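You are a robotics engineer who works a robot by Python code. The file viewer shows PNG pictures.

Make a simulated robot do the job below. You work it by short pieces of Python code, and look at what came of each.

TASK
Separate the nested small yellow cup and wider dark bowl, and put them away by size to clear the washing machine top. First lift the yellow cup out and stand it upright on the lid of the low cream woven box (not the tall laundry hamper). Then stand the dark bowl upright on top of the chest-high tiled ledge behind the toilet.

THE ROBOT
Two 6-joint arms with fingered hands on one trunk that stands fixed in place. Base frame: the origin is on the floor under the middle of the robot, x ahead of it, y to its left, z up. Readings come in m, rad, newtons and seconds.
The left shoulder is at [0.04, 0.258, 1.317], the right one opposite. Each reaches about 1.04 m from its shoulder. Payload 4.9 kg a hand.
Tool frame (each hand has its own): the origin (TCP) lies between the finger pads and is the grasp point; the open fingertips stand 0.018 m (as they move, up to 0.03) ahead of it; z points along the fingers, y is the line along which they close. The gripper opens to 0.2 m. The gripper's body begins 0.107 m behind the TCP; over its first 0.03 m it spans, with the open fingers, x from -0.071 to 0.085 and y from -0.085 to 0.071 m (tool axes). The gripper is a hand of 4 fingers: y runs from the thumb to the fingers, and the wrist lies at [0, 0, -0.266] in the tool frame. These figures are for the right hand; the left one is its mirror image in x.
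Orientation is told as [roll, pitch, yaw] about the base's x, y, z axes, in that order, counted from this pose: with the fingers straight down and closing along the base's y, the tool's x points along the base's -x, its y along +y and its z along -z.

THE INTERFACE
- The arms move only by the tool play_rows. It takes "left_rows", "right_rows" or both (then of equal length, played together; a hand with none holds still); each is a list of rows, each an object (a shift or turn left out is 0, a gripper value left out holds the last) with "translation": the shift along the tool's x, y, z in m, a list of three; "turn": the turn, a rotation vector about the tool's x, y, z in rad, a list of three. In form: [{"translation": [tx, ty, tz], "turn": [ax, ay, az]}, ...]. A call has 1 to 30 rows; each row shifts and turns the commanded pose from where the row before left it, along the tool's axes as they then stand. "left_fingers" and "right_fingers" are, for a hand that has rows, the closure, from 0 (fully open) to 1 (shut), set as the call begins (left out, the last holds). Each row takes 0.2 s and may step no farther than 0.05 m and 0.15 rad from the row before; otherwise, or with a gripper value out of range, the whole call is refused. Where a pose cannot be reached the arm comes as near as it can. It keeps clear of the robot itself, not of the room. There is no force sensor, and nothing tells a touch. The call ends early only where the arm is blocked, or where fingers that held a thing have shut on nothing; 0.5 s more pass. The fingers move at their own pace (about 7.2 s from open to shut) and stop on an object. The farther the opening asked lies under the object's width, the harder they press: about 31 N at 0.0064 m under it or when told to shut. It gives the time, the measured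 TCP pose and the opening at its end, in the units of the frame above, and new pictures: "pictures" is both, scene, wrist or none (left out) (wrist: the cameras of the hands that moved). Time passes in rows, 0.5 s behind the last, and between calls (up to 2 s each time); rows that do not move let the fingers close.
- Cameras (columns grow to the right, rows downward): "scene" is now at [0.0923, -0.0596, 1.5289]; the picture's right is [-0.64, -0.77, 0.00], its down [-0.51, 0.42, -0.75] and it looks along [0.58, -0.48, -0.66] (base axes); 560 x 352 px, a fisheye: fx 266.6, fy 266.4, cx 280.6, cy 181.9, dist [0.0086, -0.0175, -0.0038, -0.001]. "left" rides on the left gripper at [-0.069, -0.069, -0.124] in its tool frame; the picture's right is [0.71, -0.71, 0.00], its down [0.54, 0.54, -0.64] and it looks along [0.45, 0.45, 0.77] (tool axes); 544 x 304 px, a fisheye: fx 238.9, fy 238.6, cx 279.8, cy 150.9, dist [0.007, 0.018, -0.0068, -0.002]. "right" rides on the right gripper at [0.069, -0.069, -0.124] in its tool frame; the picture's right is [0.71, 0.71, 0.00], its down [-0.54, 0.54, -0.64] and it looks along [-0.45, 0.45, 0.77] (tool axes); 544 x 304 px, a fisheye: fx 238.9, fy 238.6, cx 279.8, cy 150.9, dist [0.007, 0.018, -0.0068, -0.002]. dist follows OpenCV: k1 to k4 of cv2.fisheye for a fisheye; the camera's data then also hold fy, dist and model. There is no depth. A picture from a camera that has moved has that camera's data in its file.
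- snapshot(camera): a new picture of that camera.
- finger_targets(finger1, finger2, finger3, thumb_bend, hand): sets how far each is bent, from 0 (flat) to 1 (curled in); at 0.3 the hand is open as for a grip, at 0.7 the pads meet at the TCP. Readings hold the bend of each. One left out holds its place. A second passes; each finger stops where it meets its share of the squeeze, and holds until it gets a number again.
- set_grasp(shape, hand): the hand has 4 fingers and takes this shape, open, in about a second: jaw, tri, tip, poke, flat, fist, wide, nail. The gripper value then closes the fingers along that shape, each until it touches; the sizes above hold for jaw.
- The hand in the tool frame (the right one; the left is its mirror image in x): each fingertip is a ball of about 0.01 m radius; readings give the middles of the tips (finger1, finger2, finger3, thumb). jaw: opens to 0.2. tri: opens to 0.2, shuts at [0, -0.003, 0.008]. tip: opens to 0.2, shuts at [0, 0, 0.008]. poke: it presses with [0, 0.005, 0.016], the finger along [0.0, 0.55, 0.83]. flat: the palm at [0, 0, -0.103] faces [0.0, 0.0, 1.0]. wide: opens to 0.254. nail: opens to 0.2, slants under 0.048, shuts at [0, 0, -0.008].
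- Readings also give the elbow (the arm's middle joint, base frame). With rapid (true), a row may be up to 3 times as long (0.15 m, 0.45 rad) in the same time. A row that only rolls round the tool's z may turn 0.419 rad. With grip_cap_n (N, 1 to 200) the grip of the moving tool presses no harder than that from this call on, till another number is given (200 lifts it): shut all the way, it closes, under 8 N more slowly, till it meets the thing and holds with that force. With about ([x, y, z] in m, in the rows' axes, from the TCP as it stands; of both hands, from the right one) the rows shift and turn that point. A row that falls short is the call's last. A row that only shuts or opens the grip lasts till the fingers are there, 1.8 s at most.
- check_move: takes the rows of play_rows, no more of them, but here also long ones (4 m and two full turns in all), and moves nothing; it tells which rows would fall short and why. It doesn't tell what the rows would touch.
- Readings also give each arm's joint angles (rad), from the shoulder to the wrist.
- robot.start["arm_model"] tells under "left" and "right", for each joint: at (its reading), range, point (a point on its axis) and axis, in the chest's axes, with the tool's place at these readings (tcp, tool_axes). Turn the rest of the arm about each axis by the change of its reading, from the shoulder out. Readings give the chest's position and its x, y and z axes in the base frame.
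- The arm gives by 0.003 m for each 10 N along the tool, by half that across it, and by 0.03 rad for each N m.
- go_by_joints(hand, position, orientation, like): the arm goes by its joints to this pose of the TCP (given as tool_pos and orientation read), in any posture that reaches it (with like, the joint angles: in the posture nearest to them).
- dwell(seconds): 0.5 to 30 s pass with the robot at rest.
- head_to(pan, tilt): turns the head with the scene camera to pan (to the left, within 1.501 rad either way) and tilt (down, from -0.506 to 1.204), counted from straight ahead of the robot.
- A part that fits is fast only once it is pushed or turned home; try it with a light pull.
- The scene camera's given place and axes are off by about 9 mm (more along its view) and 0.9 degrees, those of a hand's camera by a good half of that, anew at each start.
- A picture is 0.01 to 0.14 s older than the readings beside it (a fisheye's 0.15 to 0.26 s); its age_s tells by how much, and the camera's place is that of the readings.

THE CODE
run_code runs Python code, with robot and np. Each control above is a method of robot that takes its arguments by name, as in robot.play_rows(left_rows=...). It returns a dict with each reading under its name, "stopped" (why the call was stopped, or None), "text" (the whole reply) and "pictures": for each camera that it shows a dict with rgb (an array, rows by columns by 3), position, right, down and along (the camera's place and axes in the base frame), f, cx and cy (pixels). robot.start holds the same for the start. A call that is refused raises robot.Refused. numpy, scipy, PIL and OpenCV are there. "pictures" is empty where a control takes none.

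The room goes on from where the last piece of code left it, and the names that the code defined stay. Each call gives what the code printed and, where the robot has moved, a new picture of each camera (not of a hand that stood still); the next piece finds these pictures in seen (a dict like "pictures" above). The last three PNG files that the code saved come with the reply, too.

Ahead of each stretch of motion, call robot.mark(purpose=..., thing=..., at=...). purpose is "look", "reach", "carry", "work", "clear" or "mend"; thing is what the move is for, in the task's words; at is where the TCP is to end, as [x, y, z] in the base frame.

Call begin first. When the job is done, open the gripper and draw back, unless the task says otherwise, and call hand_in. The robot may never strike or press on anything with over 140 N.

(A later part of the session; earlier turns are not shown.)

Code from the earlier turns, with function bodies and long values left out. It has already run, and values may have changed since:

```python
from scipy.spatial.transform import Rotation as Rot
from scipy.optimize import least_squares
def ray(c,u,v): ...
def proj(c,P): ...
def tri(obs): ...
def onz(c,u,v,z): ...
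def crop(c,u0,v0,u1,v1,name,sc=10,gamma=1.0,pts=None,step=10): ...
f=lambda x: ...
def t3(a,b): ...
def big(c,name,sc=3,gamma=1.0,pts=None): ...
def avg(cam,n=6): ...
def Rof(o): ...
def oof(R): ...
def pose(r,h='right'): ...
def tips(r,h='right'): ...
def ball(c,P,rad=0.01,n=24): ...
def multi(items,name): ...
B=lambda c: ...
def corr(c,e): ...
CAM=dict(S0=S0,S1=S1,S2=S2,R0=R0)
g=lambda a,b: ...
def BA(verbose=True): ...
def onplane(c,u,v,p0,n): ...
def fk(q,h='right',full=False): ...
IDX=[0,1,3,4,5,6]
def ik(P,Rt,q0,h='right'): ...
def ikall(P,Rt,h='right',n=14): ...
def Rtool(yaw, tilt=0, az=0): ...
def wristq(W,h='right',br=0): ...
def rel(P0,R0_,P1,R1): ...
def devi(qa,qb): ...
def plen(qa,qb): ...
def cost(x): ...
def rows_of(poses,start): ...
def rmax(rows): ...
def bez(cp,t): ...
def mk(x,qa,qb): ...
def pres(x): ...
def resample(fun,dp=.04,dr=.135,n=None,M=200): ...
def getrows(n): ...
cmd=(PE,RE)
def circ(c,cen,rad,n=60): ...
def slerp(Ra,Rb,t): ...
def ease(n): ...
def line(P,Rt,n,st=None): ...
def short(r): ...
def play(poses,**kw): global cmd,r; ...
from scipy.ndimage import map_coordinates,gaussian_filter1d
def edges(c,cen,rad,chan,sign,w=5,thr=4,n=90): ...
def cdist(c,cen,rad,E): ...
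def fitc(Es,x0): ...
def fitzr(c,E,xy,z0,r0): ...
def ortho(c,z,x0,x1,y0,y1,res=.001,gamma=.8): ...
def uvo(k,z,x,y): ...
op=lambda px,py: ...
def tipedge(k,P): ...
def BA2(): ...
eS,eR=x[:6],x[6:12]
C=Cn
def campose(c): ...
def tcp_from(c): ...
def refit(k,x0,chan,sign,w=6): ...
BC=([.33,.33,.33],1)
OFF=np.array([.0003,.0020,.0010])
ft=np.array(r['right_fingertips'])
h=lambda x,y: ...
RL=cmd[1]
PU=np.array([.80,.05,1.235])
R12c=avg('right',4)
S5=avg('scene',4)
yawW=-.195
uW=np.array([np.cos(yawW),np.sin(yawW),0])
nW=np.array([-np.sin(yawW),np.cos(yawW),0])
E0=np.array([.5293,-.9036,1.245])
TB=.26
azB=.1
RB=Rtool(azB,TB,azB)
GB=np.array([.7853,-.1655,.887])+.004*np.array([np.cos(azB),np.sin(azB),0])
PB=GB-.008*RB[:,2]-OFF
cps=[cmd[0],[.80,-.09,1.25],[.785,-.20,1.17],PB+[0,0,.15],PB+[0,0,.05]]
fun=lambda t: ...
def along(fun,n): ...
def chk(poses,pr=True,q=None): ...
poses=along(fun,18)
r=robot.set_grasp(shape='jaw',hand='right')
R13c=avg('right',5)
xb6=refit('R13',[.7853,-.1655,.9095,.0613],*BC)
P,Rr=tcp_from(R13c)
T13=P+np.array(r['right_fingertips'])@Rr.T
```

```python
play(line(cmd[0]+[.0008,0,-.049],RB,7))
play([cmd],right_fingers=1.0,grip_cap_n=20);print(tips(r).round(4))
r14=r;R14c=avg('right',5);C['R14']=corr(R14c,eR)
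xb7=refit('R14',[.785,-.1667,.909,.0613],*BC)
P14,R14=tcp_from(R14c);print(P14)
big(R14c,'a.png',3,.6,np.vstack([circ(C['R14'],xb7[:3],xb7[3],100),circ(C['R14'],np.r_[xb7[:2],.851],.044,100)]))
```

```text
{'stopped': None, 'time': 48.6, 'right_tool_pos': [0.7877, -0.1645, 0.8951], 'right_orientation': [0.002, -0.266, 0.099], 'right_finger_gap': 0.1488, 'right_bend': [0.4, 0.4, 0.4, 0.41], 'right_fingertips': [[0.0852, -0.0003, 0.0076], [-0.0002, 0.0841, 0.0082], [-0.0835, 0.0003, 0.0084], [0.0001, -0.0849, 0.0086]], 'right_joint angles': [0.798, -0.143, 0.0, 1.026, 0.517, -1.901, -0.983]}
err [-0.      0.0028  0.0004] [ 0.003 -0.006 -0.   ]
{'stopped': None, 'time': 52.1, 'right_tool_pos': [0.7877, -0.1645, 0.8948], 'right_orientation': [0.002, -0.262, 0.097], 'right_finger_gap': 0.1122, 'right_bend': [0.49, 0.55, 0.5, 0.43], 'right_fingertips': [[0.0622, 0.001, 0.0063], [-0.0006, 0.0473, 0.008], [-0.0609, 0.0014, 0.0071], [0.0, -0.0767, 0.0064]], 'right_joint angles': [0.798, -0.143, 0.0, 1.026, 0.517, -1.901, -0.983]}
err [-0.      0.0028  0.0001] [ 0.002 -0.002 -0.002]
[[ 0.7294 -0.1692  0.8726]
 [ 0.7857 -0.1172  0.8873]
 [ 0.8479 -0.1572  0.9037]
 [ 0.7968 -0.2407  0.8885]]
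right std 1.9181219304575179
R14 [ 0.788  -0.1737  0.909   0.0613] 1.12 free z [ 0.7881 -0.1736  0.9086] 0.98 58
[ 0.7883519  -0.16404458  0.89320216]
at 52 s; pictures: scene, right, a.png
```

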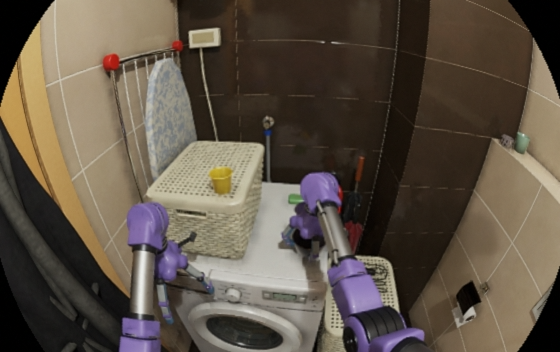

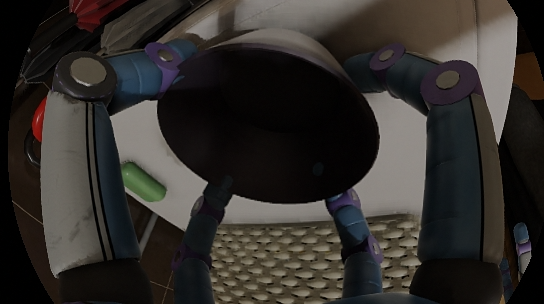

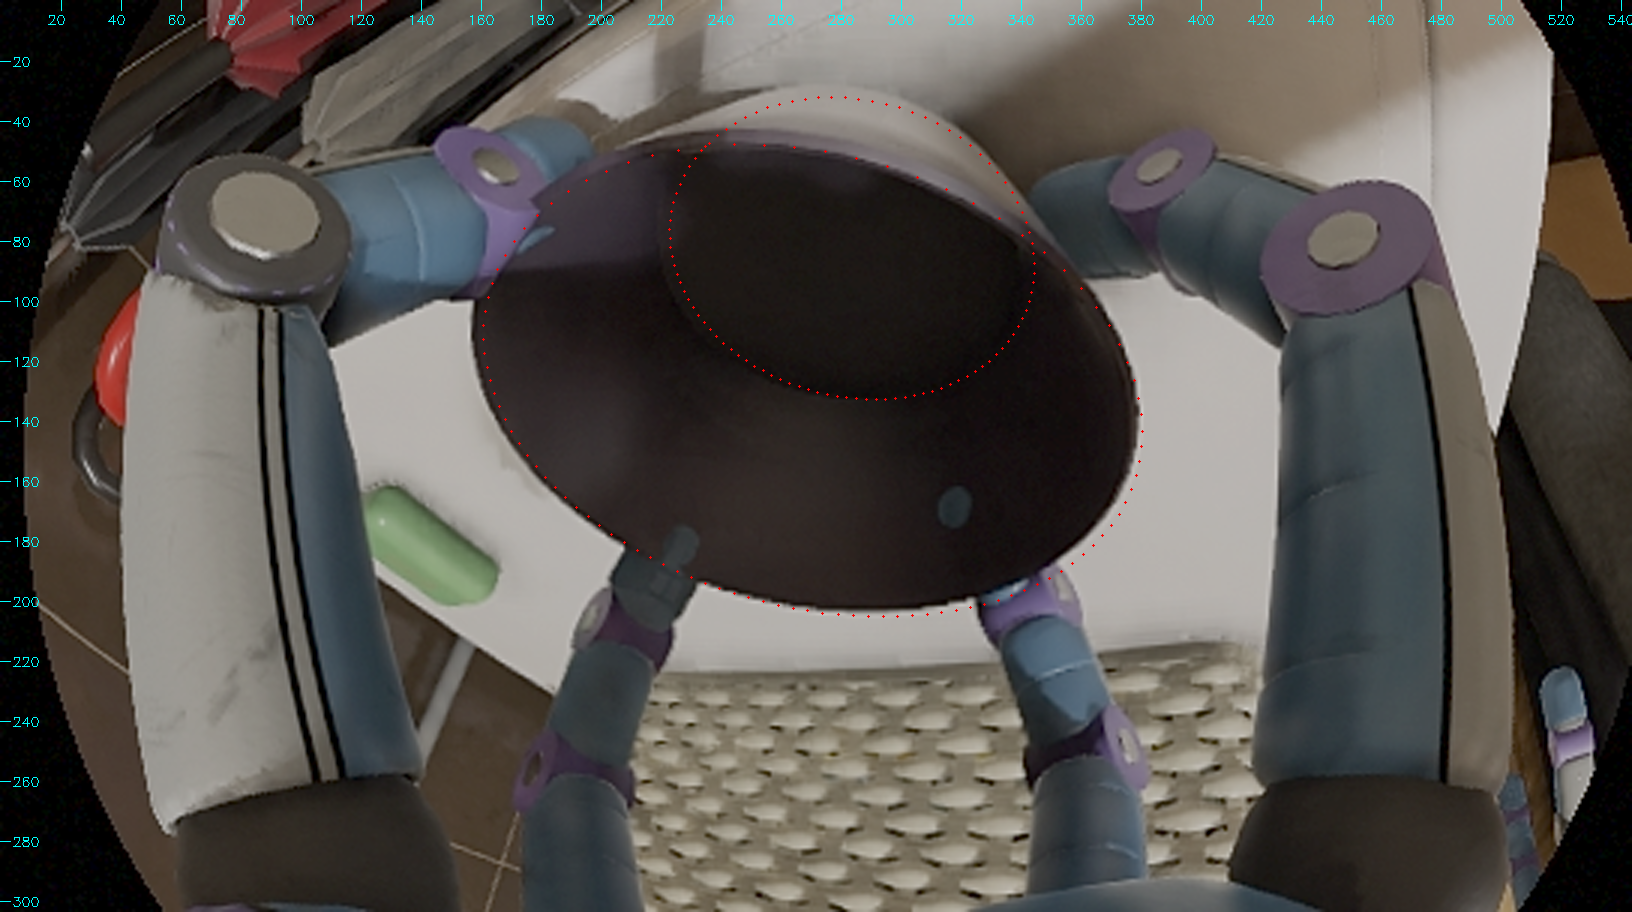

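```python
def fit5(c,cen,rad=.0613,w=8):
    x=np.r_[cen,0,0]
    def tc_(x):
        Q=Rot.from_rotvec([x[3],x[4],0]).as_matrix();d=dict(c);d['position']=Q.T@(c['position']-x[:3])
        for k in('right','down','along'): d[k]=Q.T@c[k]
        return d
    for ww in (w,5,3):
        E=edges(tc_(x),np.zeros(3),rad,*BC,w=ww,thr=8)
        o=least_squares(lambda y:cdist(tc_(y),np.zeros(3),rad,E),x,loss='cauchy',f_scale=.5,x_scale=[.001]*3+[.02]*2);x=o.x
    print('rim',x.round(4),np.median(np.abs(o.fun)).round(2),len(E));return x,circ(tc_(x),np.zeros(3),rad,100)
x14,_=fit5(C['R14'],[.789,-.177,.909]);bowl_t=R14.T@(x14[:3]-P14);print(bowl_t)
Pl=cmd[0]+[0,0,.04]
robot.mark(purpose="carry",thing="wider dark bowl",at=Pl.tolist())
play(line(Pl,RB,6))
r15=r;R15c=avg('right',5);C['R15']=corr(R15c,eR);P15,R15=tcp_from(R15c)
x15,pts=fit5(C['R15'],P15+R15@bowl_t);print(R15.T@(x15[:3]-P15))
big(R15c,'a.png',3,.6,pts)
```

```text
rim [ 0.7875 -0.1761  0.9091 -0.0111 -0.0212] 0.1 72
[-0.00220458 -0.01193556 -0.01588586]
{'stopped': None, 'time': 53.8, 'right_tool_pos': [0.7868, -0.1646, 0.9363], 'right_orientation': [0.003, -0.257, 0.098], 'right_finger_gap': 0.1121, 'right_bend': [0.49, 0.55, 0.5, 0.43], 'right_fingertips': [[0.0622, 0.001, 0.0063], [-0.0006, 0.0473, 0.008], [-0.0613, 0.0016, 0.0063], [0.0, -0.0767, 0.0064]], 'right_joint angles': [0.831, -0.145, 0.0, 1.072, 0.583, -2.025, -0.918]}
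err [-0.0009  0.0027  0.0016] [ 0.003  0.003 -0.001]
right std 2.643724480039307
rim [ 0.7874 -0.1766  0.9504 -0.0088 -0.015 ] 0.17 70
[-0.00227454 -0.01182459 -0.01591472]
at 54 s; pictures: scene, right, a.png
```

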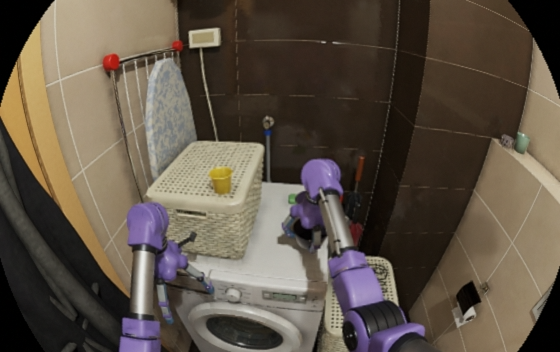

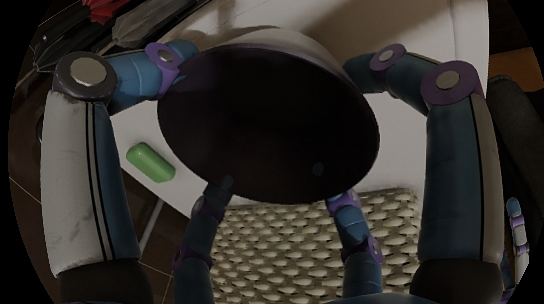

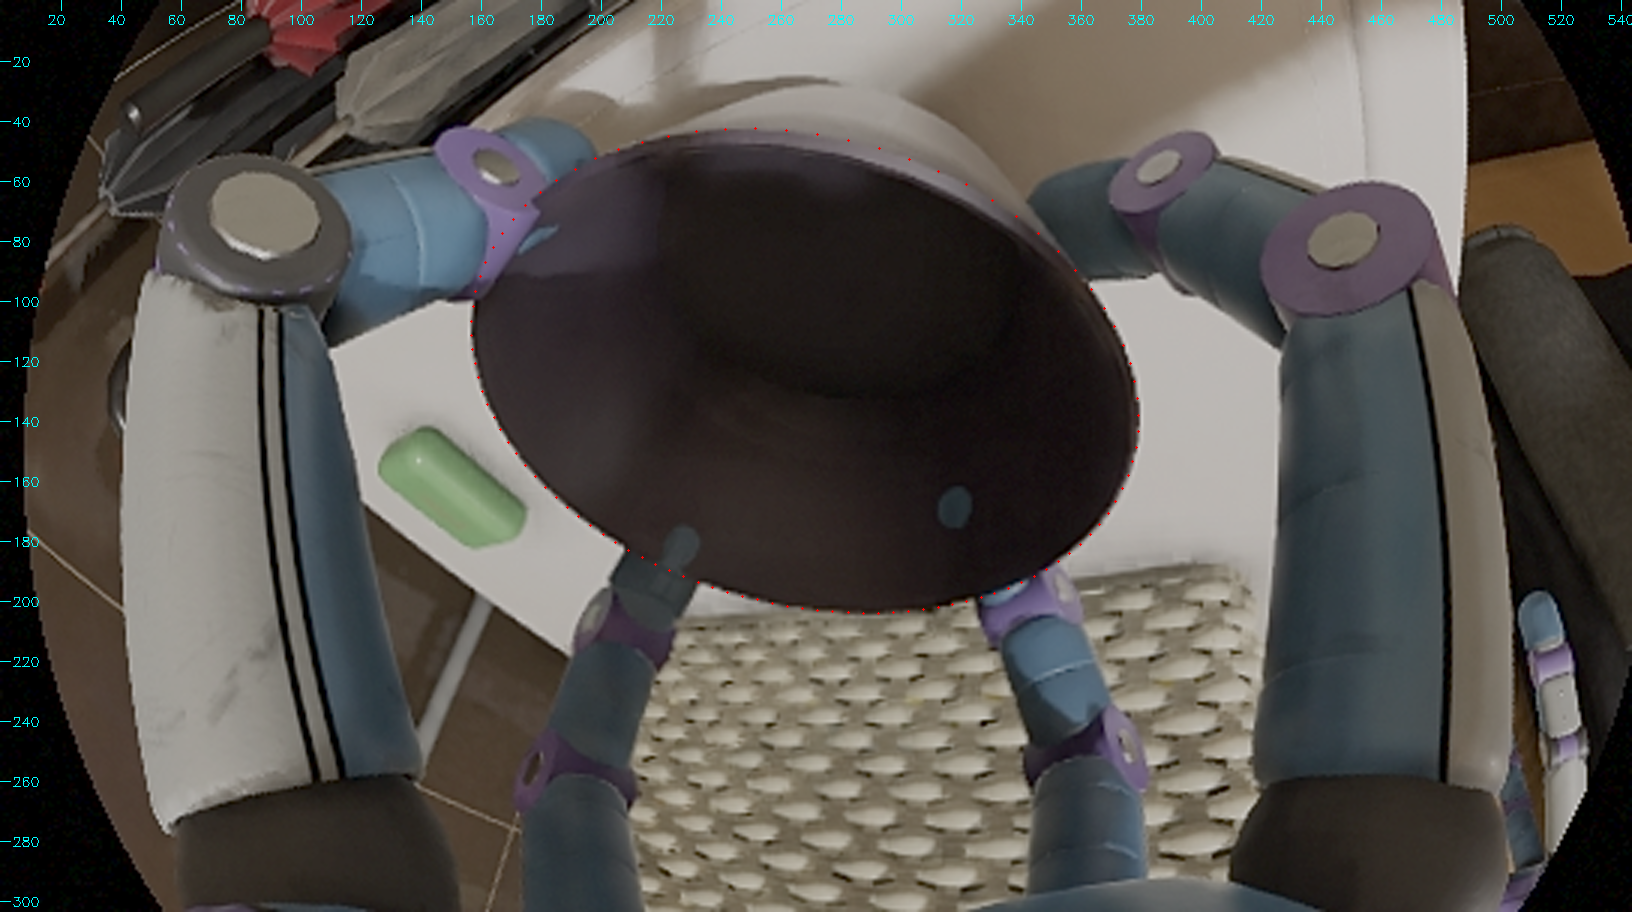

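```python
robot.mark(purpose="look",thing="tiled ledge behind the toilet",at=cmd[0].tolist())
r=robot.head_to(pan=-1.0,tilt=0.35);S6=avg('scene',4);C['S6']=corr(S6,eS);CAM['S6']=S6
SH=np.array([.0396,-.2573,1.3169])
def sph(P,Rr):
    W=P-.266*Rr[:,2]-SH;return np.array([np.arctan2(W[1],W[0]),np.linalg.norm(W),P[2]])
def unsph(v,az):
    Rr=Rtool(az,TB,az);dz=v[2]-.266*Rr[2,2]-SH[2];rho=np.sqrt(v[1]**2-dz**2)
    return SH+[rho*np.cos(v[0]),rho*np.sin(v[0]),dz]+.266*Rr[:,2],Rr
azE=-1.1;RE=Rtool(azE,TB,azE)
Bc=E0-.155*uW-.083*nW;PE=Bc+[0,0,.059]-RE@bowl_t;print(Bc,PE)
v0=sph(*cmd);vE=sph(PE+[0,0,.035],RE);print(v0,vE,sph(PE,RE))
vS=np.array([vE[0]+.13,.756,1.33]);azS=azE+.12
cps=[np.r_[v0,azB],[v0[0]-.02,.725,1.12,azB],[v0[0]-.3,.755,1.32,azB-.3],[-.6,.756,1.335,-.6],np.r_[vS,azS]]
fun=lambda t:(lambda v:unsph(v[:3],v[3]))(bez(cps,t))
poses=along(fun,30);print(chk(poses),rmax(rows_of(poses,cmd)));print([(round(float((P-E0)@nW),3),round(float(P[2]),3)) for P,_ in poses[-12:]])
print(robot.check_move(right_rows=rows_of(poses,cmd))['text'])
L=np.array([E0+a*uW-b*nW for a in np.arange(-.7,.36,.02) for b in (0,.175)])
big(S6,'a.png',3,.8,np.vstack([proj(C['S6'],L),circ(C['S6'],Bc,.044)]))
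print('pillar',[onz(C['S2'],*g(*q),1.245).round(3) for q in [(1243,379),(1472,413)]])
```

```text
scene std 0.6106355694283659
[ 0.36115499 -0.95499314  1.245     ] [ 0.37267814 -0.95132016  1.28808131]
[0.12168382 0.69648689 0.93473112] [-1.12561159  0.74921396  1.32308131] [-1.12561159  0.73764469  1.28808131]
[ 0.794 -0.169  0.953] [ 0.87 -0.14  1.05  0.6  -2.05 -0.91] 0.0
[ 0.8   -0.172  0.974] [ 0.91 -0.13  1.03  0.63 -2.08 -0.89] 0.0
[ 0.807 -0.178  0.998] [ 0.96 -0.12  1.01  0.66 -2.12 -0.86] 0.0
[ 0.814 -0.188  1.023] [ 1.01 -0.1   0.99  0.69 -2.16 -0.83] 0.0
[ 0.82  -0.201  1.05 ] [ 1.06 -0.08  0.96  0.73 -2.2  -0.8 ] 0.0
[ 0.825 -0.219  1.078] [ 1.11 -0.06  0.93  0.77 -2.24 -0.77] 0.0
[ 0.829 -0.24   1.105] [ 1.17 -0.03  0.9   0.81 -2.28 -0.74] 0.0
[ 0.831 -0.266  1.132] [ 1.22  0.01  0.87  0.85 -2.32 -0.71] 0.0
[ 0.831 -0.295  1.158] [ 1.27  0.05  0.84  0.89 -2.35 -0.68] 0.0
[ 0.829 -0.326  1.182] [ 1.32  0.09  0.81  0.92 -2.39 -0.65] 0.0
[ 0.824 -0.361  1.204] [ 1.36  0.14  0.79  0.95 -2.42 -0.63] 0.0
[ 0.817 -0.397  1.225] [ 1.4   0.19  0.76  0.98 -2.45 -0.61] 0.0
[ 0.808 -0.434  1.243] [ 1.44  0.24  0.73  0.99 -2.47 -0.59] 0.0
[ 0.796 -0.472  1.26 ] [ 1.47  0.29  0.71  1.01 -2.49 -0.57] 0.0
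[ 0.782 -0.511  1.274] [ 1.5   0.34  0.69  1.02 -2.51 -0.56] 0.0
[ 0.766 -0.549  1.286] [ 1.53  0.39  0.67  1.02 -2.53 -0.55] 0.0
[ 0.748 -0.587  1.297] [ 1.55  0.44  0.66  1.03 -2.54 -0.54] 0.0
[ 0.727 -0.624  1.306] [ 1.57  0.49  0.64  1.03 -2.56 -0.54] 0.0
[ 0.706 -0.659  1.313] [ 1.59  0.54  0.63  1.02 -2.56 -0.54] 0.0
[ 0.683 -0.693  1.318] [ 1.6   0.59  0.62  1.02 -2.57 -0.54] 0.0
[ 0.659 -0.725  1.322] [ 1.62  0.64  0.62  1.01 -2.58 -0.54] 0.0
[ 0.634 -0.754  1.326] [ 1.63  0.68  0.61  1.01 -2.58 -0.54] 0.0
[ 0.61  -0.782  1.328] [ 1.64  0.73  0.61  1.   -2.58 -0.54] 0.0
[ 0.585 -0.807  1.329] [ 1.64  0.77  0.6   0.99 -2.58 -0.54] 0.0
[ 0.561 -0.83   1.33 ] [ 1.65  0.81  0.6   0.99 -2.58 -0.55] 0.0
[ 0.538 -0.85   1.331] [ 1.66  0.85  0.6   0.98 -2.58 -0.55] 0.0
[ 0.516 -0.868  1.331] [ 1.66  0.88  0.6   0.97 -2.58 -0.55] 0.0
[ 0.496 -0.883  1.331] [ 1.66  0.92  0.6   0.97 -2.58 -0.56] 0.0
[ 0.478 -0.896  1.33 ] [ 1.67  0.94  0.6   0.96 -2.58 -0.56] 0.0
[ 0.462 -0.907  1.33 ] [ 1.67  0.97  0.6   0.96 -2.58 -0.56] 0.0
True (np.float64(0.043), np.float64(0.052))
[(0.274, 1.313), (0.236, 1.318), (0.201, 1.322), (0.167, 1.326), (0.135, 1.328), (0.106, 1.329), (0.079, 1.33), (0.054, 1.331), (0.033, 1.331), (0.014, 1.331), (-0.002, 1.33), (-0.016, 1.33)]
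every row is in reach
right fingertips at the last pose, as now bent (base frame): [[0.433, -0.857, 1.307], [0.504, -0.88, 1.322], [0.498, -0.955, 1.339], [0.401, -0.949, 1.323]]
pillar [array([ 0.963, -0.594,  1.245]), array([ 0.893, -0.981,  1.245])]
at 55 s; pictures: scene, a.png
```

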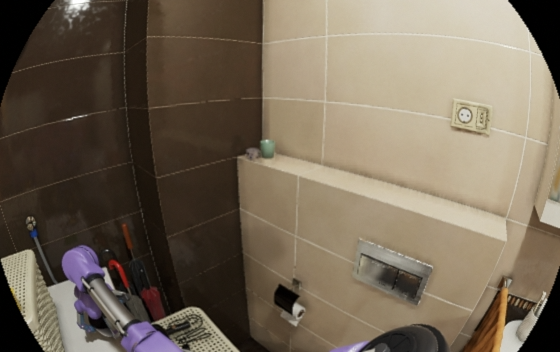

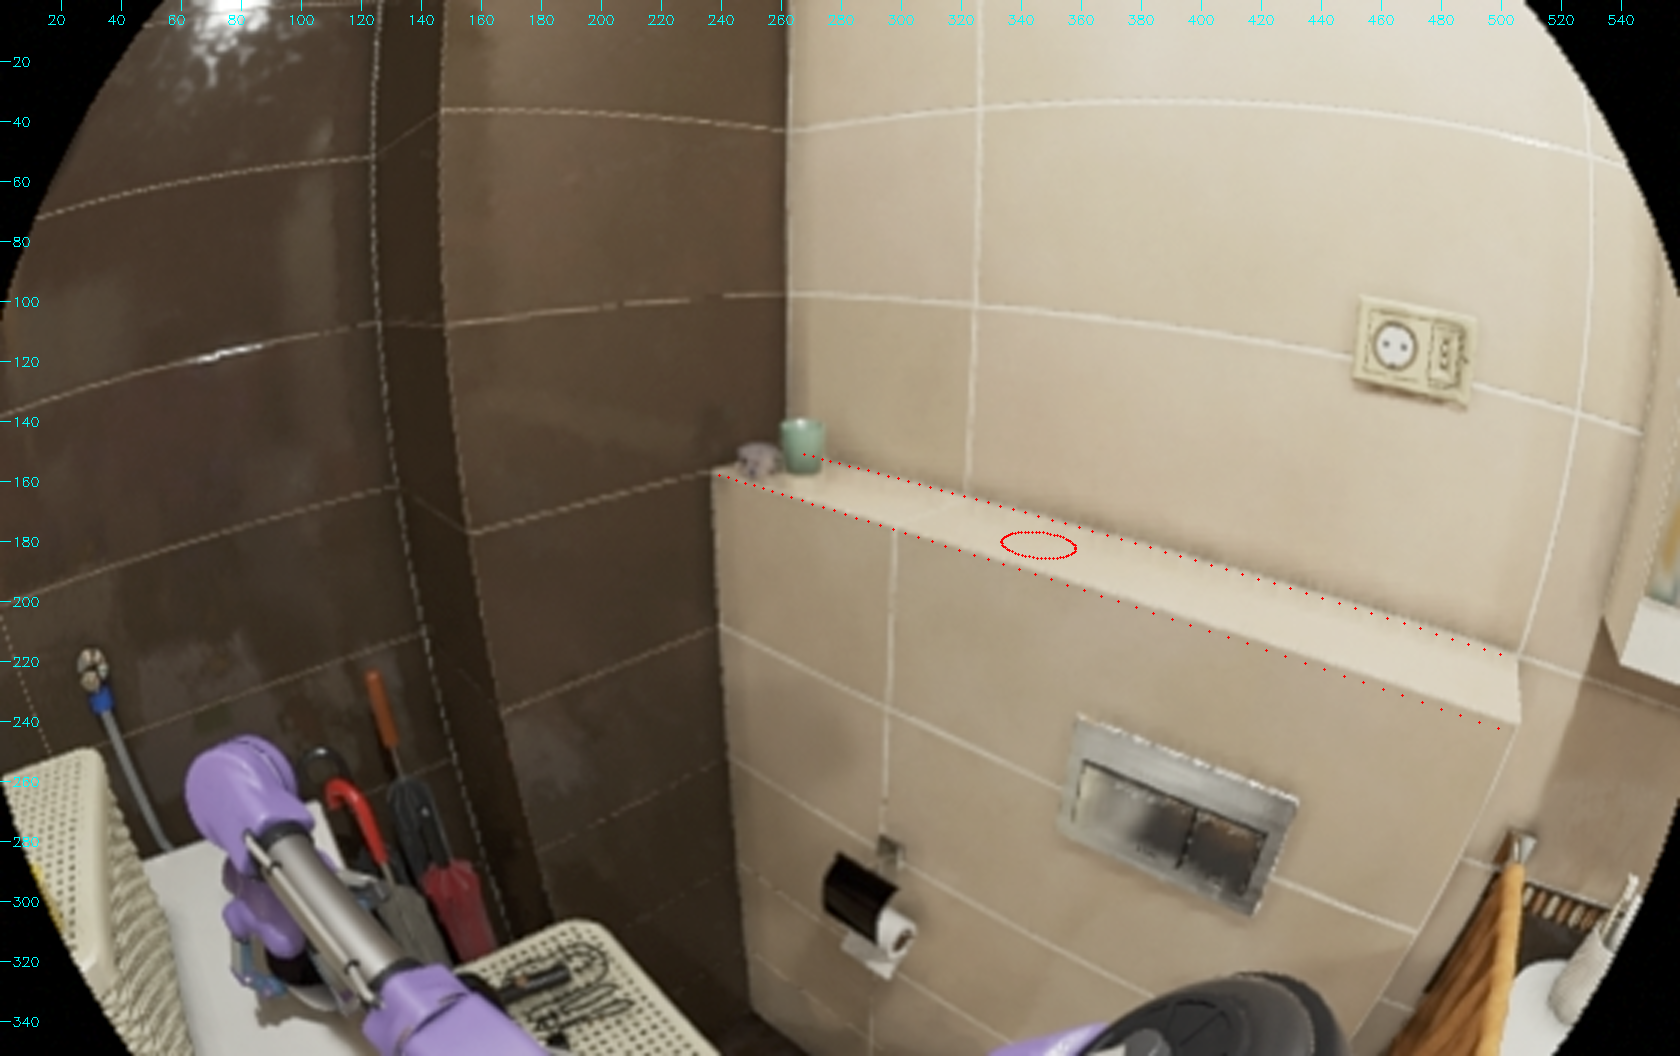

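```python
robot.mark(purpose="carry",thing="wider dark bowl",at=PE.tolist())
play(poses)
r16=r;R16c=avg('right',5);C['R16']=corr(R16c,eR);P16,R16=tcp_from(R16c);S7=avg('scene',4);C['S7']=corr(S7,eS)
x16,pts=fit5(C['R16'],P16+R16@bowl_t);print(R16.T@(x16[:3]-P16))
L=np.array([E0+a*uW-b*nW for a in np.arange(-.7,.36,.01) for b in (0,.175)]+[E0-b*nW for b in np.arange(0,.175,.01)])
big(R16c,'a.png',3,.7,np.vstack([pts,proj(C['R16'],L)]))
crop(S7,240,90,420,220,'b.png',7,.8,np.vstack([ball(C['S7'],p) for p in tips(r)]))
```

```text
{'stopped': None, 'time': 61.9, 'right_tool_pos': [0.4612, -0.9054, 1.3312], 'right_orientation': [-0.005, -0.262, -0.976], 'right_finger_gap': 0.1117, 'right_bend': [0.5, 0.55, 0.5, 0.43], 'right_fingertips': [[0.0609, 0.0031, 0.0073], [0.0001, 0.0487, 0.0083], [-0.0609, 0.0027, 0.0069], [-0.0006, -0.074, 0.0067]], 'right_joint angles': [1.658, 0.969, 0.0, 0.616, 0.979, -2.599, -0.552]}
err [-0.0006  0.0012  0.0012] [-0.004  0.003  0.003]
right std 4.069081170671321
scene std 0.6108376981557084
rim [ 0.4519 -0.9128  1.346  -0.0109 -0.0033] 0.35 65
[-0.00414283 -0.01099332 -0.01491549]
at 62 s; pictures: scene, right, a.png, b.png
```

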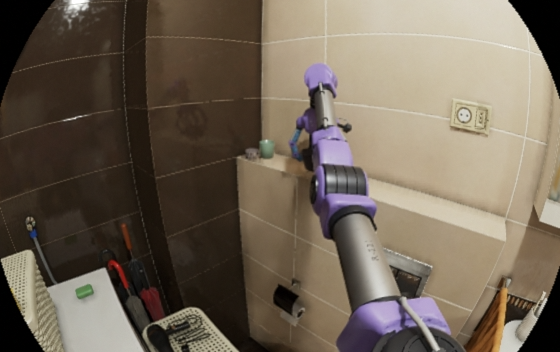

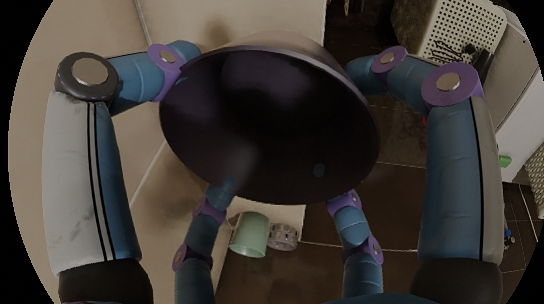

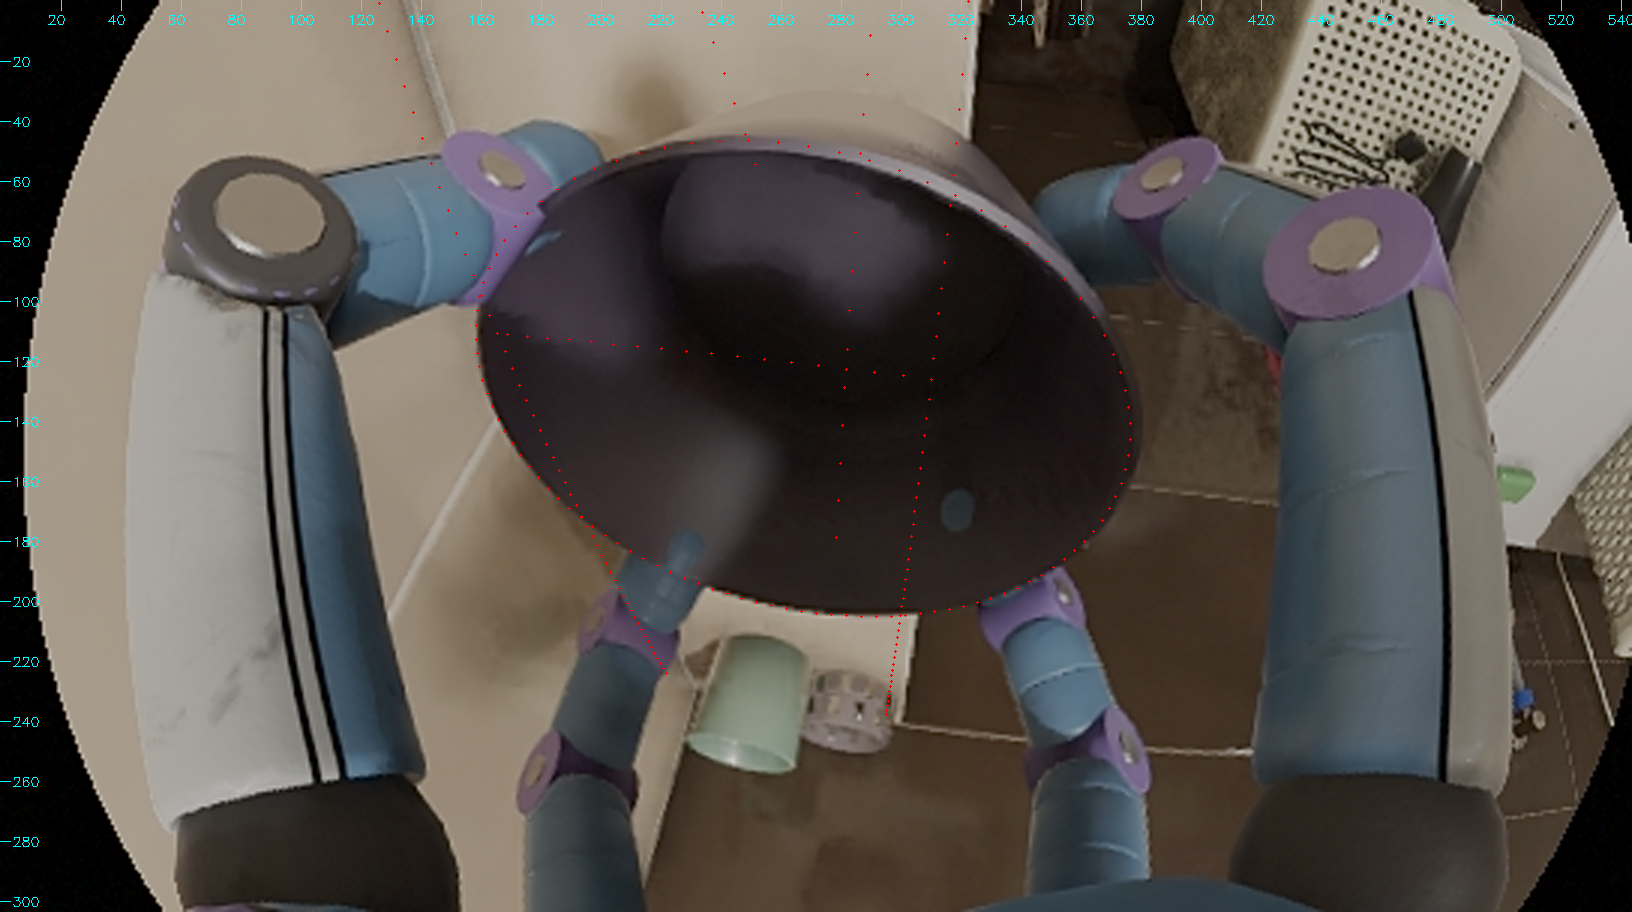

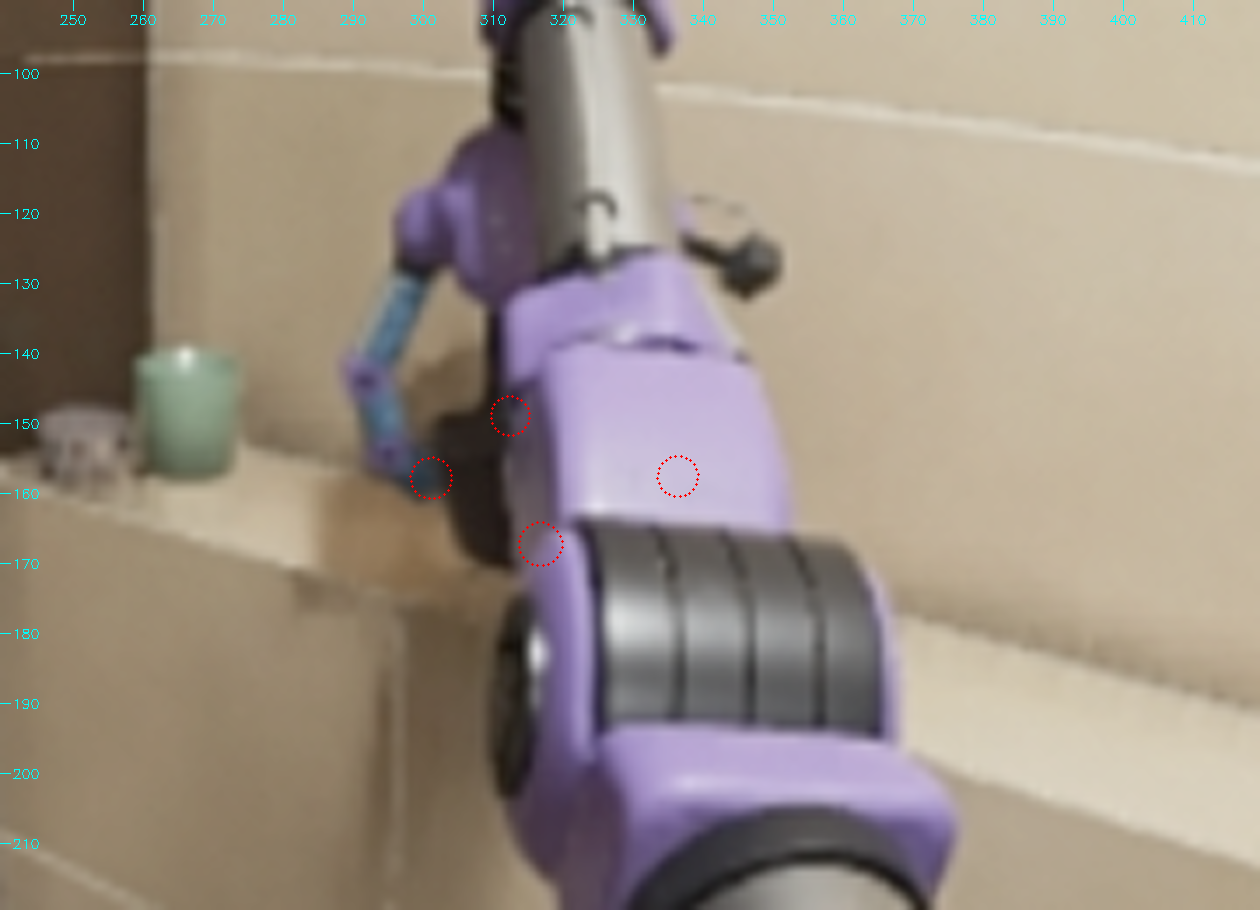

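```python
def lineedge(k,P0,a0,a1,chan,sign,w=4,n=40):
    c=C[k];Pp=proj(c,np.array([P0+a*uW for a in np.linspace(a0,a1,n)]));Tn=np.gradient(Pp,axis=0);N=np.c_[Tn[:,1],-Tn[:,0]];N/=np.linalg.norm(N,axis=1)[:,None];N*=np.sign(N[:,1:2])
    im=c['rgb'].astype(float)@np.array(chan);ss=np.arange(-w,w+.01,.1);out=[]
    for p_,n_ in zip(Pp,N):
        X=p_+ss[:,None]*n_;gr=sign*gaussian_filter1d(map_coordinates(im,[X[:,1],X[:,0]],order=1),5,order=1)*10;i=gr.argmax()
        if gr[i]>3: out.append(X[i])
    return out
fr=[('S6',e) for e in lineedge('S6',E0,-.65,.3,[.33]*3,-1,n=14)]+[('R16',g(*q)) for q in [(981,3),(977,75),(972,135),(918,620),(903,718)]]
bk=[('S6',e) for e in lineedge('S6',E0-.175*nW,-.65,.1,[.33]*3,1,n=10)]+[('R16',g(*q)) for q in [(409,3),(430,65),(452,130)]]
def lres(x):
    u=np.array([np.cos(x[0]),np.sin(x[0]),0]);n=np.array([-u[1],u[0],0]);out=[]
    for obs,off in ((fr,x[2]),(bk,x[3])):
        P0=np.r_[E0[:2],x[1]]+off*n
        for k,e in obs:
            m=np.cross(u,P0-C[k]['position']);m/=np.linalg.norm(m);out.append(m@ray(C[k],*e)*250)
    return out
o=least_squares(lres,[yawW,1.245,0,-.175],x_scale=.01);print(o.x.round(4),o.fun.round(1));LX=o.x
print('corner',tri([(C['R16'],*g(902,722)),(C['S6'],*g(712,470))]))
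```

```text
[-0.1728  1.2512  0.0062 -0.1535] [ 0.5  0.4  0.4  0.4  0.1  0.2  0.1  0.4  0.2 -0.1  0.2  0.2  0.2  0.7
 -0.2  0.1 -0.1 -0.1 -0.2 -0.7 -0.7 -0.6 -0.8 -0.7 -0.7 -0.6 -0.4 -0.3
 -0.8 -0.2  0.4  0.6]
corner (array([ 0.8656, -0.9568,  1.2539]), [0.001, 0.001])
at 62 s; pictures: none, as the robot has not moved
```

```python
uW=np.array([np.cos(LX[0]),np.sin(LX[0]),0]);nW=np.array([-uW[1],uW[0],0]);E1=np.r_[E0[:2],LX[1]]+LX[2]*nW
bowl_t=np.array([-.003,-.011,-.0158])
Bc=E1-.14*uW-.076*nW;PE=Bc+[0,0,.059]-RE@bowl_t-np.array([-.0005,.0012,.001]);print(Bc,PE)
PT=PE+[0,0,-.002];Rs=cmd[1]
cps=[cmd[0],(cmd[0]+PE)/2*[1,1,0]+[0,-.004,1.328],PE+[0,0,.035],PE+[0,0,.025],PT]
poses=[(bez(cps,t),slerp(Rs,RE,min(1,t*1.4))) for t in ease(16)]
assert chk(poses)
robot.mark(purpose="carry",thing="wider dark bowl",at=PT.tolist())
play(poses)
r17=r;R17c=avg('right',5);C['R17']=corr(R17c,eR);P17,R17=tcp_from(R17c);print(P17)
x17,pts=fit5(C['R17'],P17+R17@bowl_t);print(R17.T@(x17[:3]-P17))
L=np.array([E1+a*uW-b*nW for a in np.arange(-.7,.36,.01) for b in (0,.16)])
big(R17c,'a.png',3,.7,np.vstack([pts,proj(C['R17'],L)]))
```

```text
[ 0.37938839 -0.94826148  1.25121682] [ 0.39021907 -0.94550814  1.29317661]
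[ 0.457 -0.91   1.33 ] [ 1.67  0.97  0.6   0.96 -2.58 -0.57] 0.0
[ 0.45  -0.914  1.329] [ 1.67  0.99  0.6   0.96 -2.58 -0.57] 0.0
[ 0.442 -0.919  1.329] [ 1.67  1.    0.61  0.96 -2.58 -0.57] 0.0
[ 0.434 -0.923  1.329] [ 1.66  1.01  0.61  0.97 -2.59 -0.56] 0.0
[ 0.425 -0.928  1.328] [ 1.66  1.02  0.62  0.98 -2.59 -0.56] 0.0
[ 0.417 -0.932  1.327] [ 1.65  1.04  0.62  0.99 -2.6  -0.55] 0.0
[ 0.41  -0.936  1.325] [ 1.64  1.05  0.63  1.01 -2.61 -0.54] 0.0
[ 0.404 -0.939  1.323] [ 1.63  1.06  0.64  1.02 -2.61 -0.53] 0.0
[ 0.399 -0.942  1.321] [ 1.61  1.08  0.65  1.05 -2.62 -0.51] 0.0
[ 0.395 -0.943  1.318] [ 1.58  1.09  0.67  1.07 -2.63 -0.49] 0.0
[ 0.393 -0.944  1.314] [ 1.55  1.1   0.68  1.11 -2.63 -0.47] 0.0
[ 0.391 -0.945  1.309] [ 1.52  1.11  0.7   1.14 -2.64 -0.46] 0.0
[ 0.391 -0.945  1.304] [ 1.49  1.12  0.71  1.18 -2.64 -0.45] 0.0
[ 0.39  -0.945  1.3  ] [ 1.46  1.14  0.73  1.21 -2.64 -0.43] 0.0
[ 0.39  -0.946  1.295] [ 1.43  1.15  0.74  1.24 -2.64 -0.42] 0.0
[ 0.39  -0.946  1.291] [ 1.4   1.16  0.75  1.27 -2.63 -0.42] 0.0
{'stopped': None, 'time': 65.4, 'right_tool_pos': [0.3897, -0.9424, 1.2973], 'right_orientation': [0.001, -0.259, -1.098], 'right_finger_gap': 0.1124, 'right_bend': [0.5, 0.55, 0.49, 0.44], 'right_fingertips': [[0.0594, 0.004, 0.0064], [-0.0021, 0.0492, 0.008], [-0.0619, 0.0032, 0.0065], [0.0006, -0.0745, 0.0084]], 'right_joint angles': [1.419, 1.15, 0.0, 0.756, 1.279, -2.663, -0.396]}
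err [-0.0005  0.0031  0.0061] [ 0.001 -0.     0.002]
right std 1.4806637468705546
[ 0.38950644 -0.94302011  1.29645494]
rim [ 0.38   -0.9469  1.3128 -0.0083 -0.0076] 0.13 60
[-0.0033721  -0.01026103 -0.01601139]
at 65 s; pictures: scene, right, a.png
```

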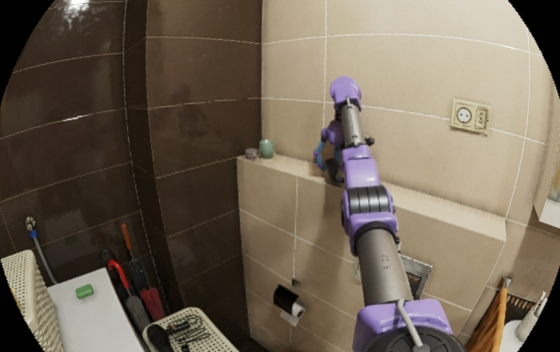

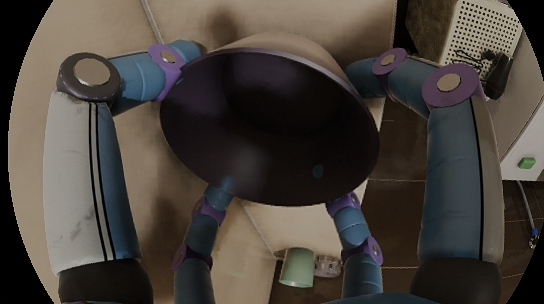

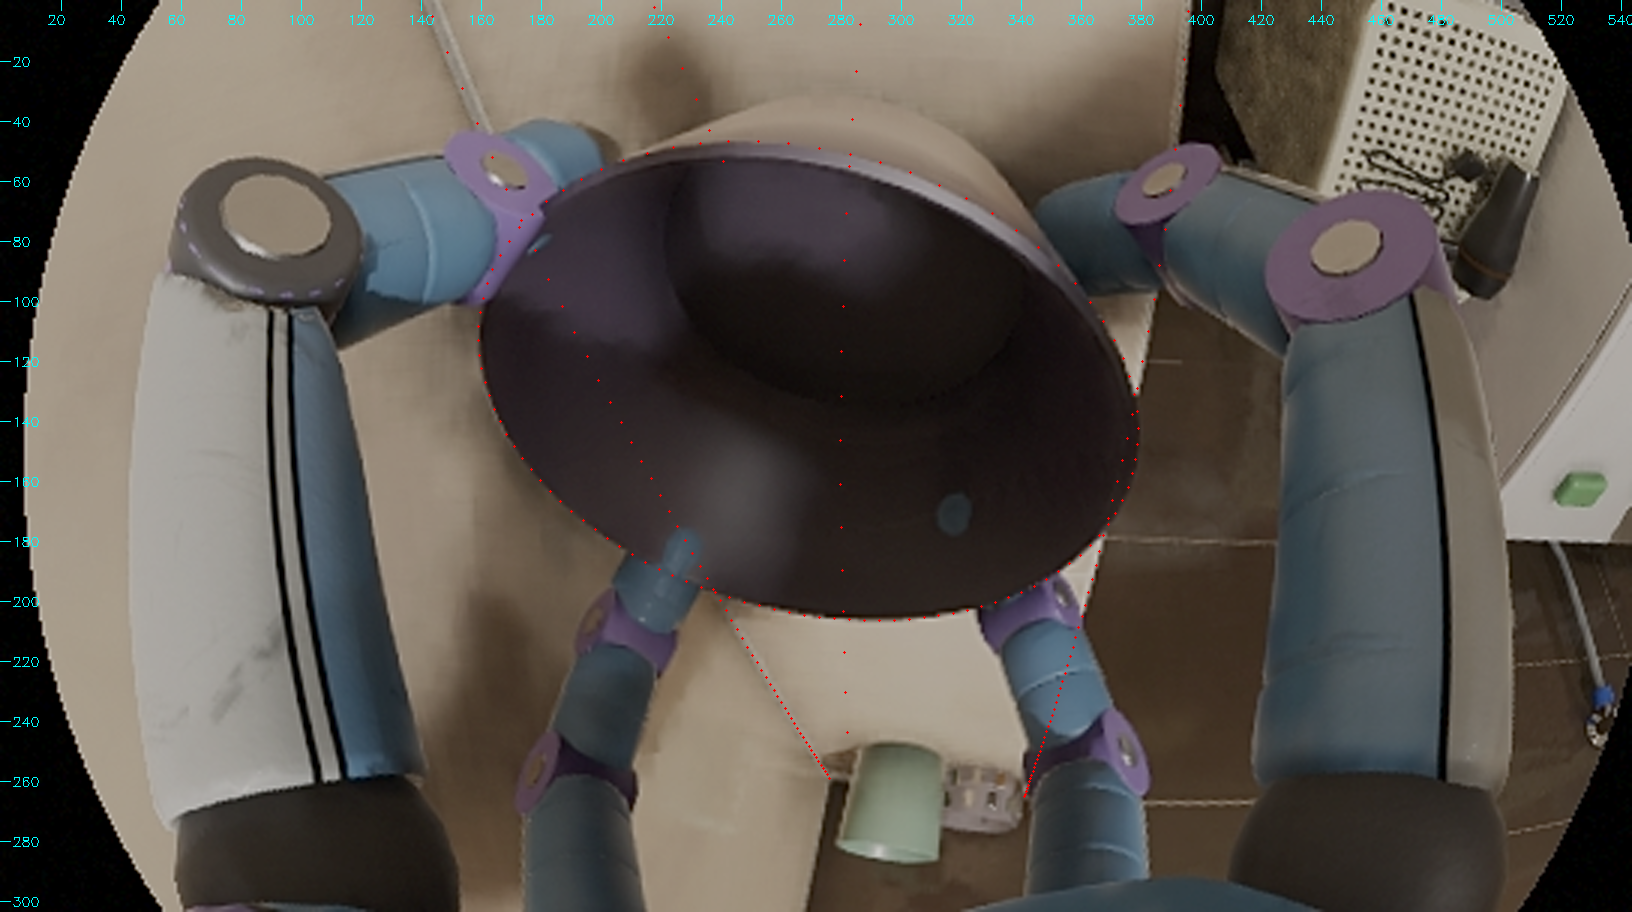

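```python
PF=np.array([.56,-.79,1.38]);RF=Rtool(-.9,.42,-.9)
Pa=cmd[0]+[0,0,.0045]
cps=[Pa,Pa+[-.002,0,.05],Pa+[-.003,.003,.085],[.46,-.88,1.385],PF]
poses=[(bez(cps,t),slerp(RE,RF,t*t)) for t in ease(18)]
assert chk(poses)
robot.mark(purpose="clear",thing="wider dark bowl",at=PF.tolist())
play([(Pa,RE)]*8,right_fingers=.21);print(tips(r).round(3))
ft=np.array(r['right_fingertips']);assert np.hypot(ft[:,0],ft[:,1]).min()>.075 and ft[3,1]<-.083
play(poses)
R18c=avg('right',4);C['R18']=corr(R18c,eR);S8=avg('scene',4);C['S8']=corr(S8,eS)
crop(S8,230,110,420,230,'a.png',7,.8,np.vstack([circ(C['S8'],x17[:3],.0613),proj(C['S8'],L)]))
```

```text
[ 0.39  -0.945  1.302] [ 1.47  1.13  0.72  1.2  -2.64 -0.44] 0.0
[ 0.39  -0.945  1.31 ] [ 1.52  1.12  0.7   1.15 -2.64 -0.46] 0.0
[ 0.39  -0.945  1.318] [ 1.57  1.1   0.68  1.1  -2.64 -0.48] 0.0
[ 0.39  -0.944  1.327] [ 1.62  1.08  0.66  1.05 -2.64 -0.49] 0.0
[ 0.392 -0.942  1.337] [ 1.66  1.07  0.65  1.01 -2.64 -0.51] 0.0
[ 0.395 -0.939  1.346] [ 1.69  1.05  0.64  0.98 -2.64 -0.51] 0.0
[ 0.4   -0.934  1.354] [ 1.71  1.04  0.65  0.98 -2.66 -0.5 ] 0.0
[ 0.407 -0.927  1.361] [ 1.71  1.02  0.66  1.01 -2.69 -0.48] 0.0
[ 0.417 -0.918  1.368] [ 1.69  1.01  0.69  1.06 -2.73 -0.43] 0.0
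[ 0.429 -0.907  1.373] [ 1.66  1.    0.73  1.13 -2.79 -0.37] 0.0
[ 0.443 -0.894  1.376] [ 1.63  0.98  0.78  1.22 -2.85 -0.3 ] 0.0
[ 0.46  -0.88   1.379] [ 1.61  0.96  0.8   1.25 -2.86 -0.27] 0.0027
[ 0.478 -0.864  1.381] [ 1.6   0.93  0.83  1.26 -2.86 -0.25] 0.0056
[ 0.496 -0.847  1.381] [ 1.57  0.9   0.86  1.27 -2.86 -0.23] 0.0078
[ 0.515 -0.831  1.381] [ 1.55  0.88  0.89  1.29 -2.86 -0.21] 0.009
[ 0.532 -0.815  1.381] [ 1.52  0.85  0.92  1.3  -2.86 -0.19] 0.0094
[ 0.547 -0.801  1.381] [ 1.5   0.83  0.95  1.31 -2.86 -0.17] 0.0089
[ 0.56 -0.79  1.38] [ 1.49  0.81  0.97  1.32 -2.86 -0.16] 0.0081
Traceback (most recent call last):
  File "code46", line 5, in <module>
    assert chk(poses)
           ~~~^^^^^^^
AssertionError
at 65 s; pictures: none, as the robot has not moved
```

```python
PF=np.array([.62,-.80,1.365]);RF=Rtool(-.8,.42,-.8)
cps=[Pa,Pa+[-.002,0,.05],Pa+[-.003,.002,.08],[.50,-.90,1.375],PF]
poses=[(bez(cps,t),slerp(RE,RF,t*t)) for t in ease(18)]
assert chk(poses)
robot.mark(purpose="clear",thing="wider dark bowl",at=PF.tolist())
play([(Pa,RE)]*8,right_fingers=.21);print(tips(r).round(3))
ft=np.array(r['right_fingertips']);assert np.hypot(ft[:,0],ft[:,1]).min()>.075 and ft[3,1]<-.083
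play(poses)
R18c=avg('right',4);C['R18']=corr(R18c,eR);S8=avg('scene',4);C['S8']=corr(S8,eS)
crop(S8,230,110,420,230,'a.png',7,.8,np.vstack([circ(C['S8'],x17[:3],.0613),proj(C['S8'],L)]))
```

```text
[ 0.39  -0.945  1.302] [ 1.47  1.13  0.72  1.2  -2.64 -0.44] 0.0
[ 0.39  -0.945  1.31 ] [ 1.52  1.12  0.7   1.15 -2.64 -0.46] 0.0
[ 0.39  -0.945  1.318] [ 1.57  1.1   0.68  1.1  -2.64 -0.48] 0.0
[ 0.391 -0.944  1.327] [ 1.62  1.08  0.66  1.04 -2.63 -0.51] 0.0
[ 0.394 -0.943  1.335] [ 1.67  1.06  0.63  0.98 -2.62 -0.53] 0.0
[ 0.398 -0.941  1.344] [ 1.71  1.05  0.62  0.94 -2.6  -0.56] 0.0
[ 0.406 -0.937  1.351] [ 1.74  1.03  0.6   0.9  -2.59 -0.57] 0.0
[ 0.416 -0.931  1.357] [ 1.75  1.01  0.59  0.88 -2.58 -0.59] 0.0
[ 0.43  -0.924  1.362] [ 1.76  0.98  0.6   0.87 -2.57 -0.59] 0.0
[ 0.448 -0.915  1.366] [ 1.75  0.96  0.6   0.87 -2.57 -0.59] 0.0
[ 0.468 -0.904  1.369] [ 1.74  0.94  0.62  0.88 -2.56 -0.59] 0.0
[ 0.491 -0.891  1.37 ] [ 1.72  0.91  0.63  0.89 -2.55 -0.59] 0.0
[ 0.515 -0.876  1.37 ] [ 1.7   0.88  0.65  0.9  -2.53 -0.59] 0.0
[ 0.54 -0.86  1.37] [ 1.68  0.85  0.67  0.9  -2.51 -0.59] 0.0
[ 0.564 -0.843  1.369] [ 1.66  0.81  0.68  0.9  -2.49 -0.59] 0.0
[ 0.585 -0.827  1.368] [ 1.64  0.78  0.69  0.89 -2.47 -0.59] 0.0
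[ 0.605 -0.813  1.366] [ 1.63  0.76  0.7   0.89 -2.45 -0.6 ] 0.0
[ 0.62  -0.8    1.365] [ 1.61  0.73  0.71  0.88 -2.43 -0.6 ] 0.0
{'stopped': None, 'time': 67.1, 'right_tool_pos': [0.3914, -0.9427, 1.2962], 'right_orientation': [-0.001, -0.261, -1.096], 'right_finger_gap': 0.1593, 'right_bend': [0.38, 0.38, 0.38, 0.38], 'right_fingertips': [[0.0889, -0.0007, 0.0084], [-0.0003, 0.0891, 0.0077], [-0.0896, -0.0001, 0.0084], [0.0, -0.0892, 0.008]], 'right_joint angles': [1.417, 1.15, 0.0, 0.757, 1.276, -2.658, -0.4]}
err [0.0012 0.0028 0.0005] [-0.001  0.     0.004]
[[ 0.352 -0.869  1.265]
 [ 0.472 -0.904  1.289]
 [ 0.432 -1.022  1.311]
 [ 0.313 -0.985  1.289]]
{'stopped': None, 'time': 71.3, 'right_tool_pos': [0.6211, -0.7981, 1.3642], 'right_orientation': [-0.002, -0.417, -0.801], 'right_finger_gap': 0.1593, 'right_bend': [0.38, 0.38, 0.38, 0.38], 'right_fingertips': [[0.0889, -0.0007, 0.0084], [-0.0003, 0.0891, 0.0077], [-0.0896, -0.0001, 0.0084], [0.0, -0.0892, 0.008]], 'right_joint angles': [1.614, 0.73, 0.0, 0.716, 0.883, -2.447, -0.593]}
err [ 0.0011  0.0019 -0.0008] [ 0.001  0.003 -0.002]
right std 2.4934252480217944
scene std 0.6106378821818685
at 71 s; pictures: scene, right, a.png
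```

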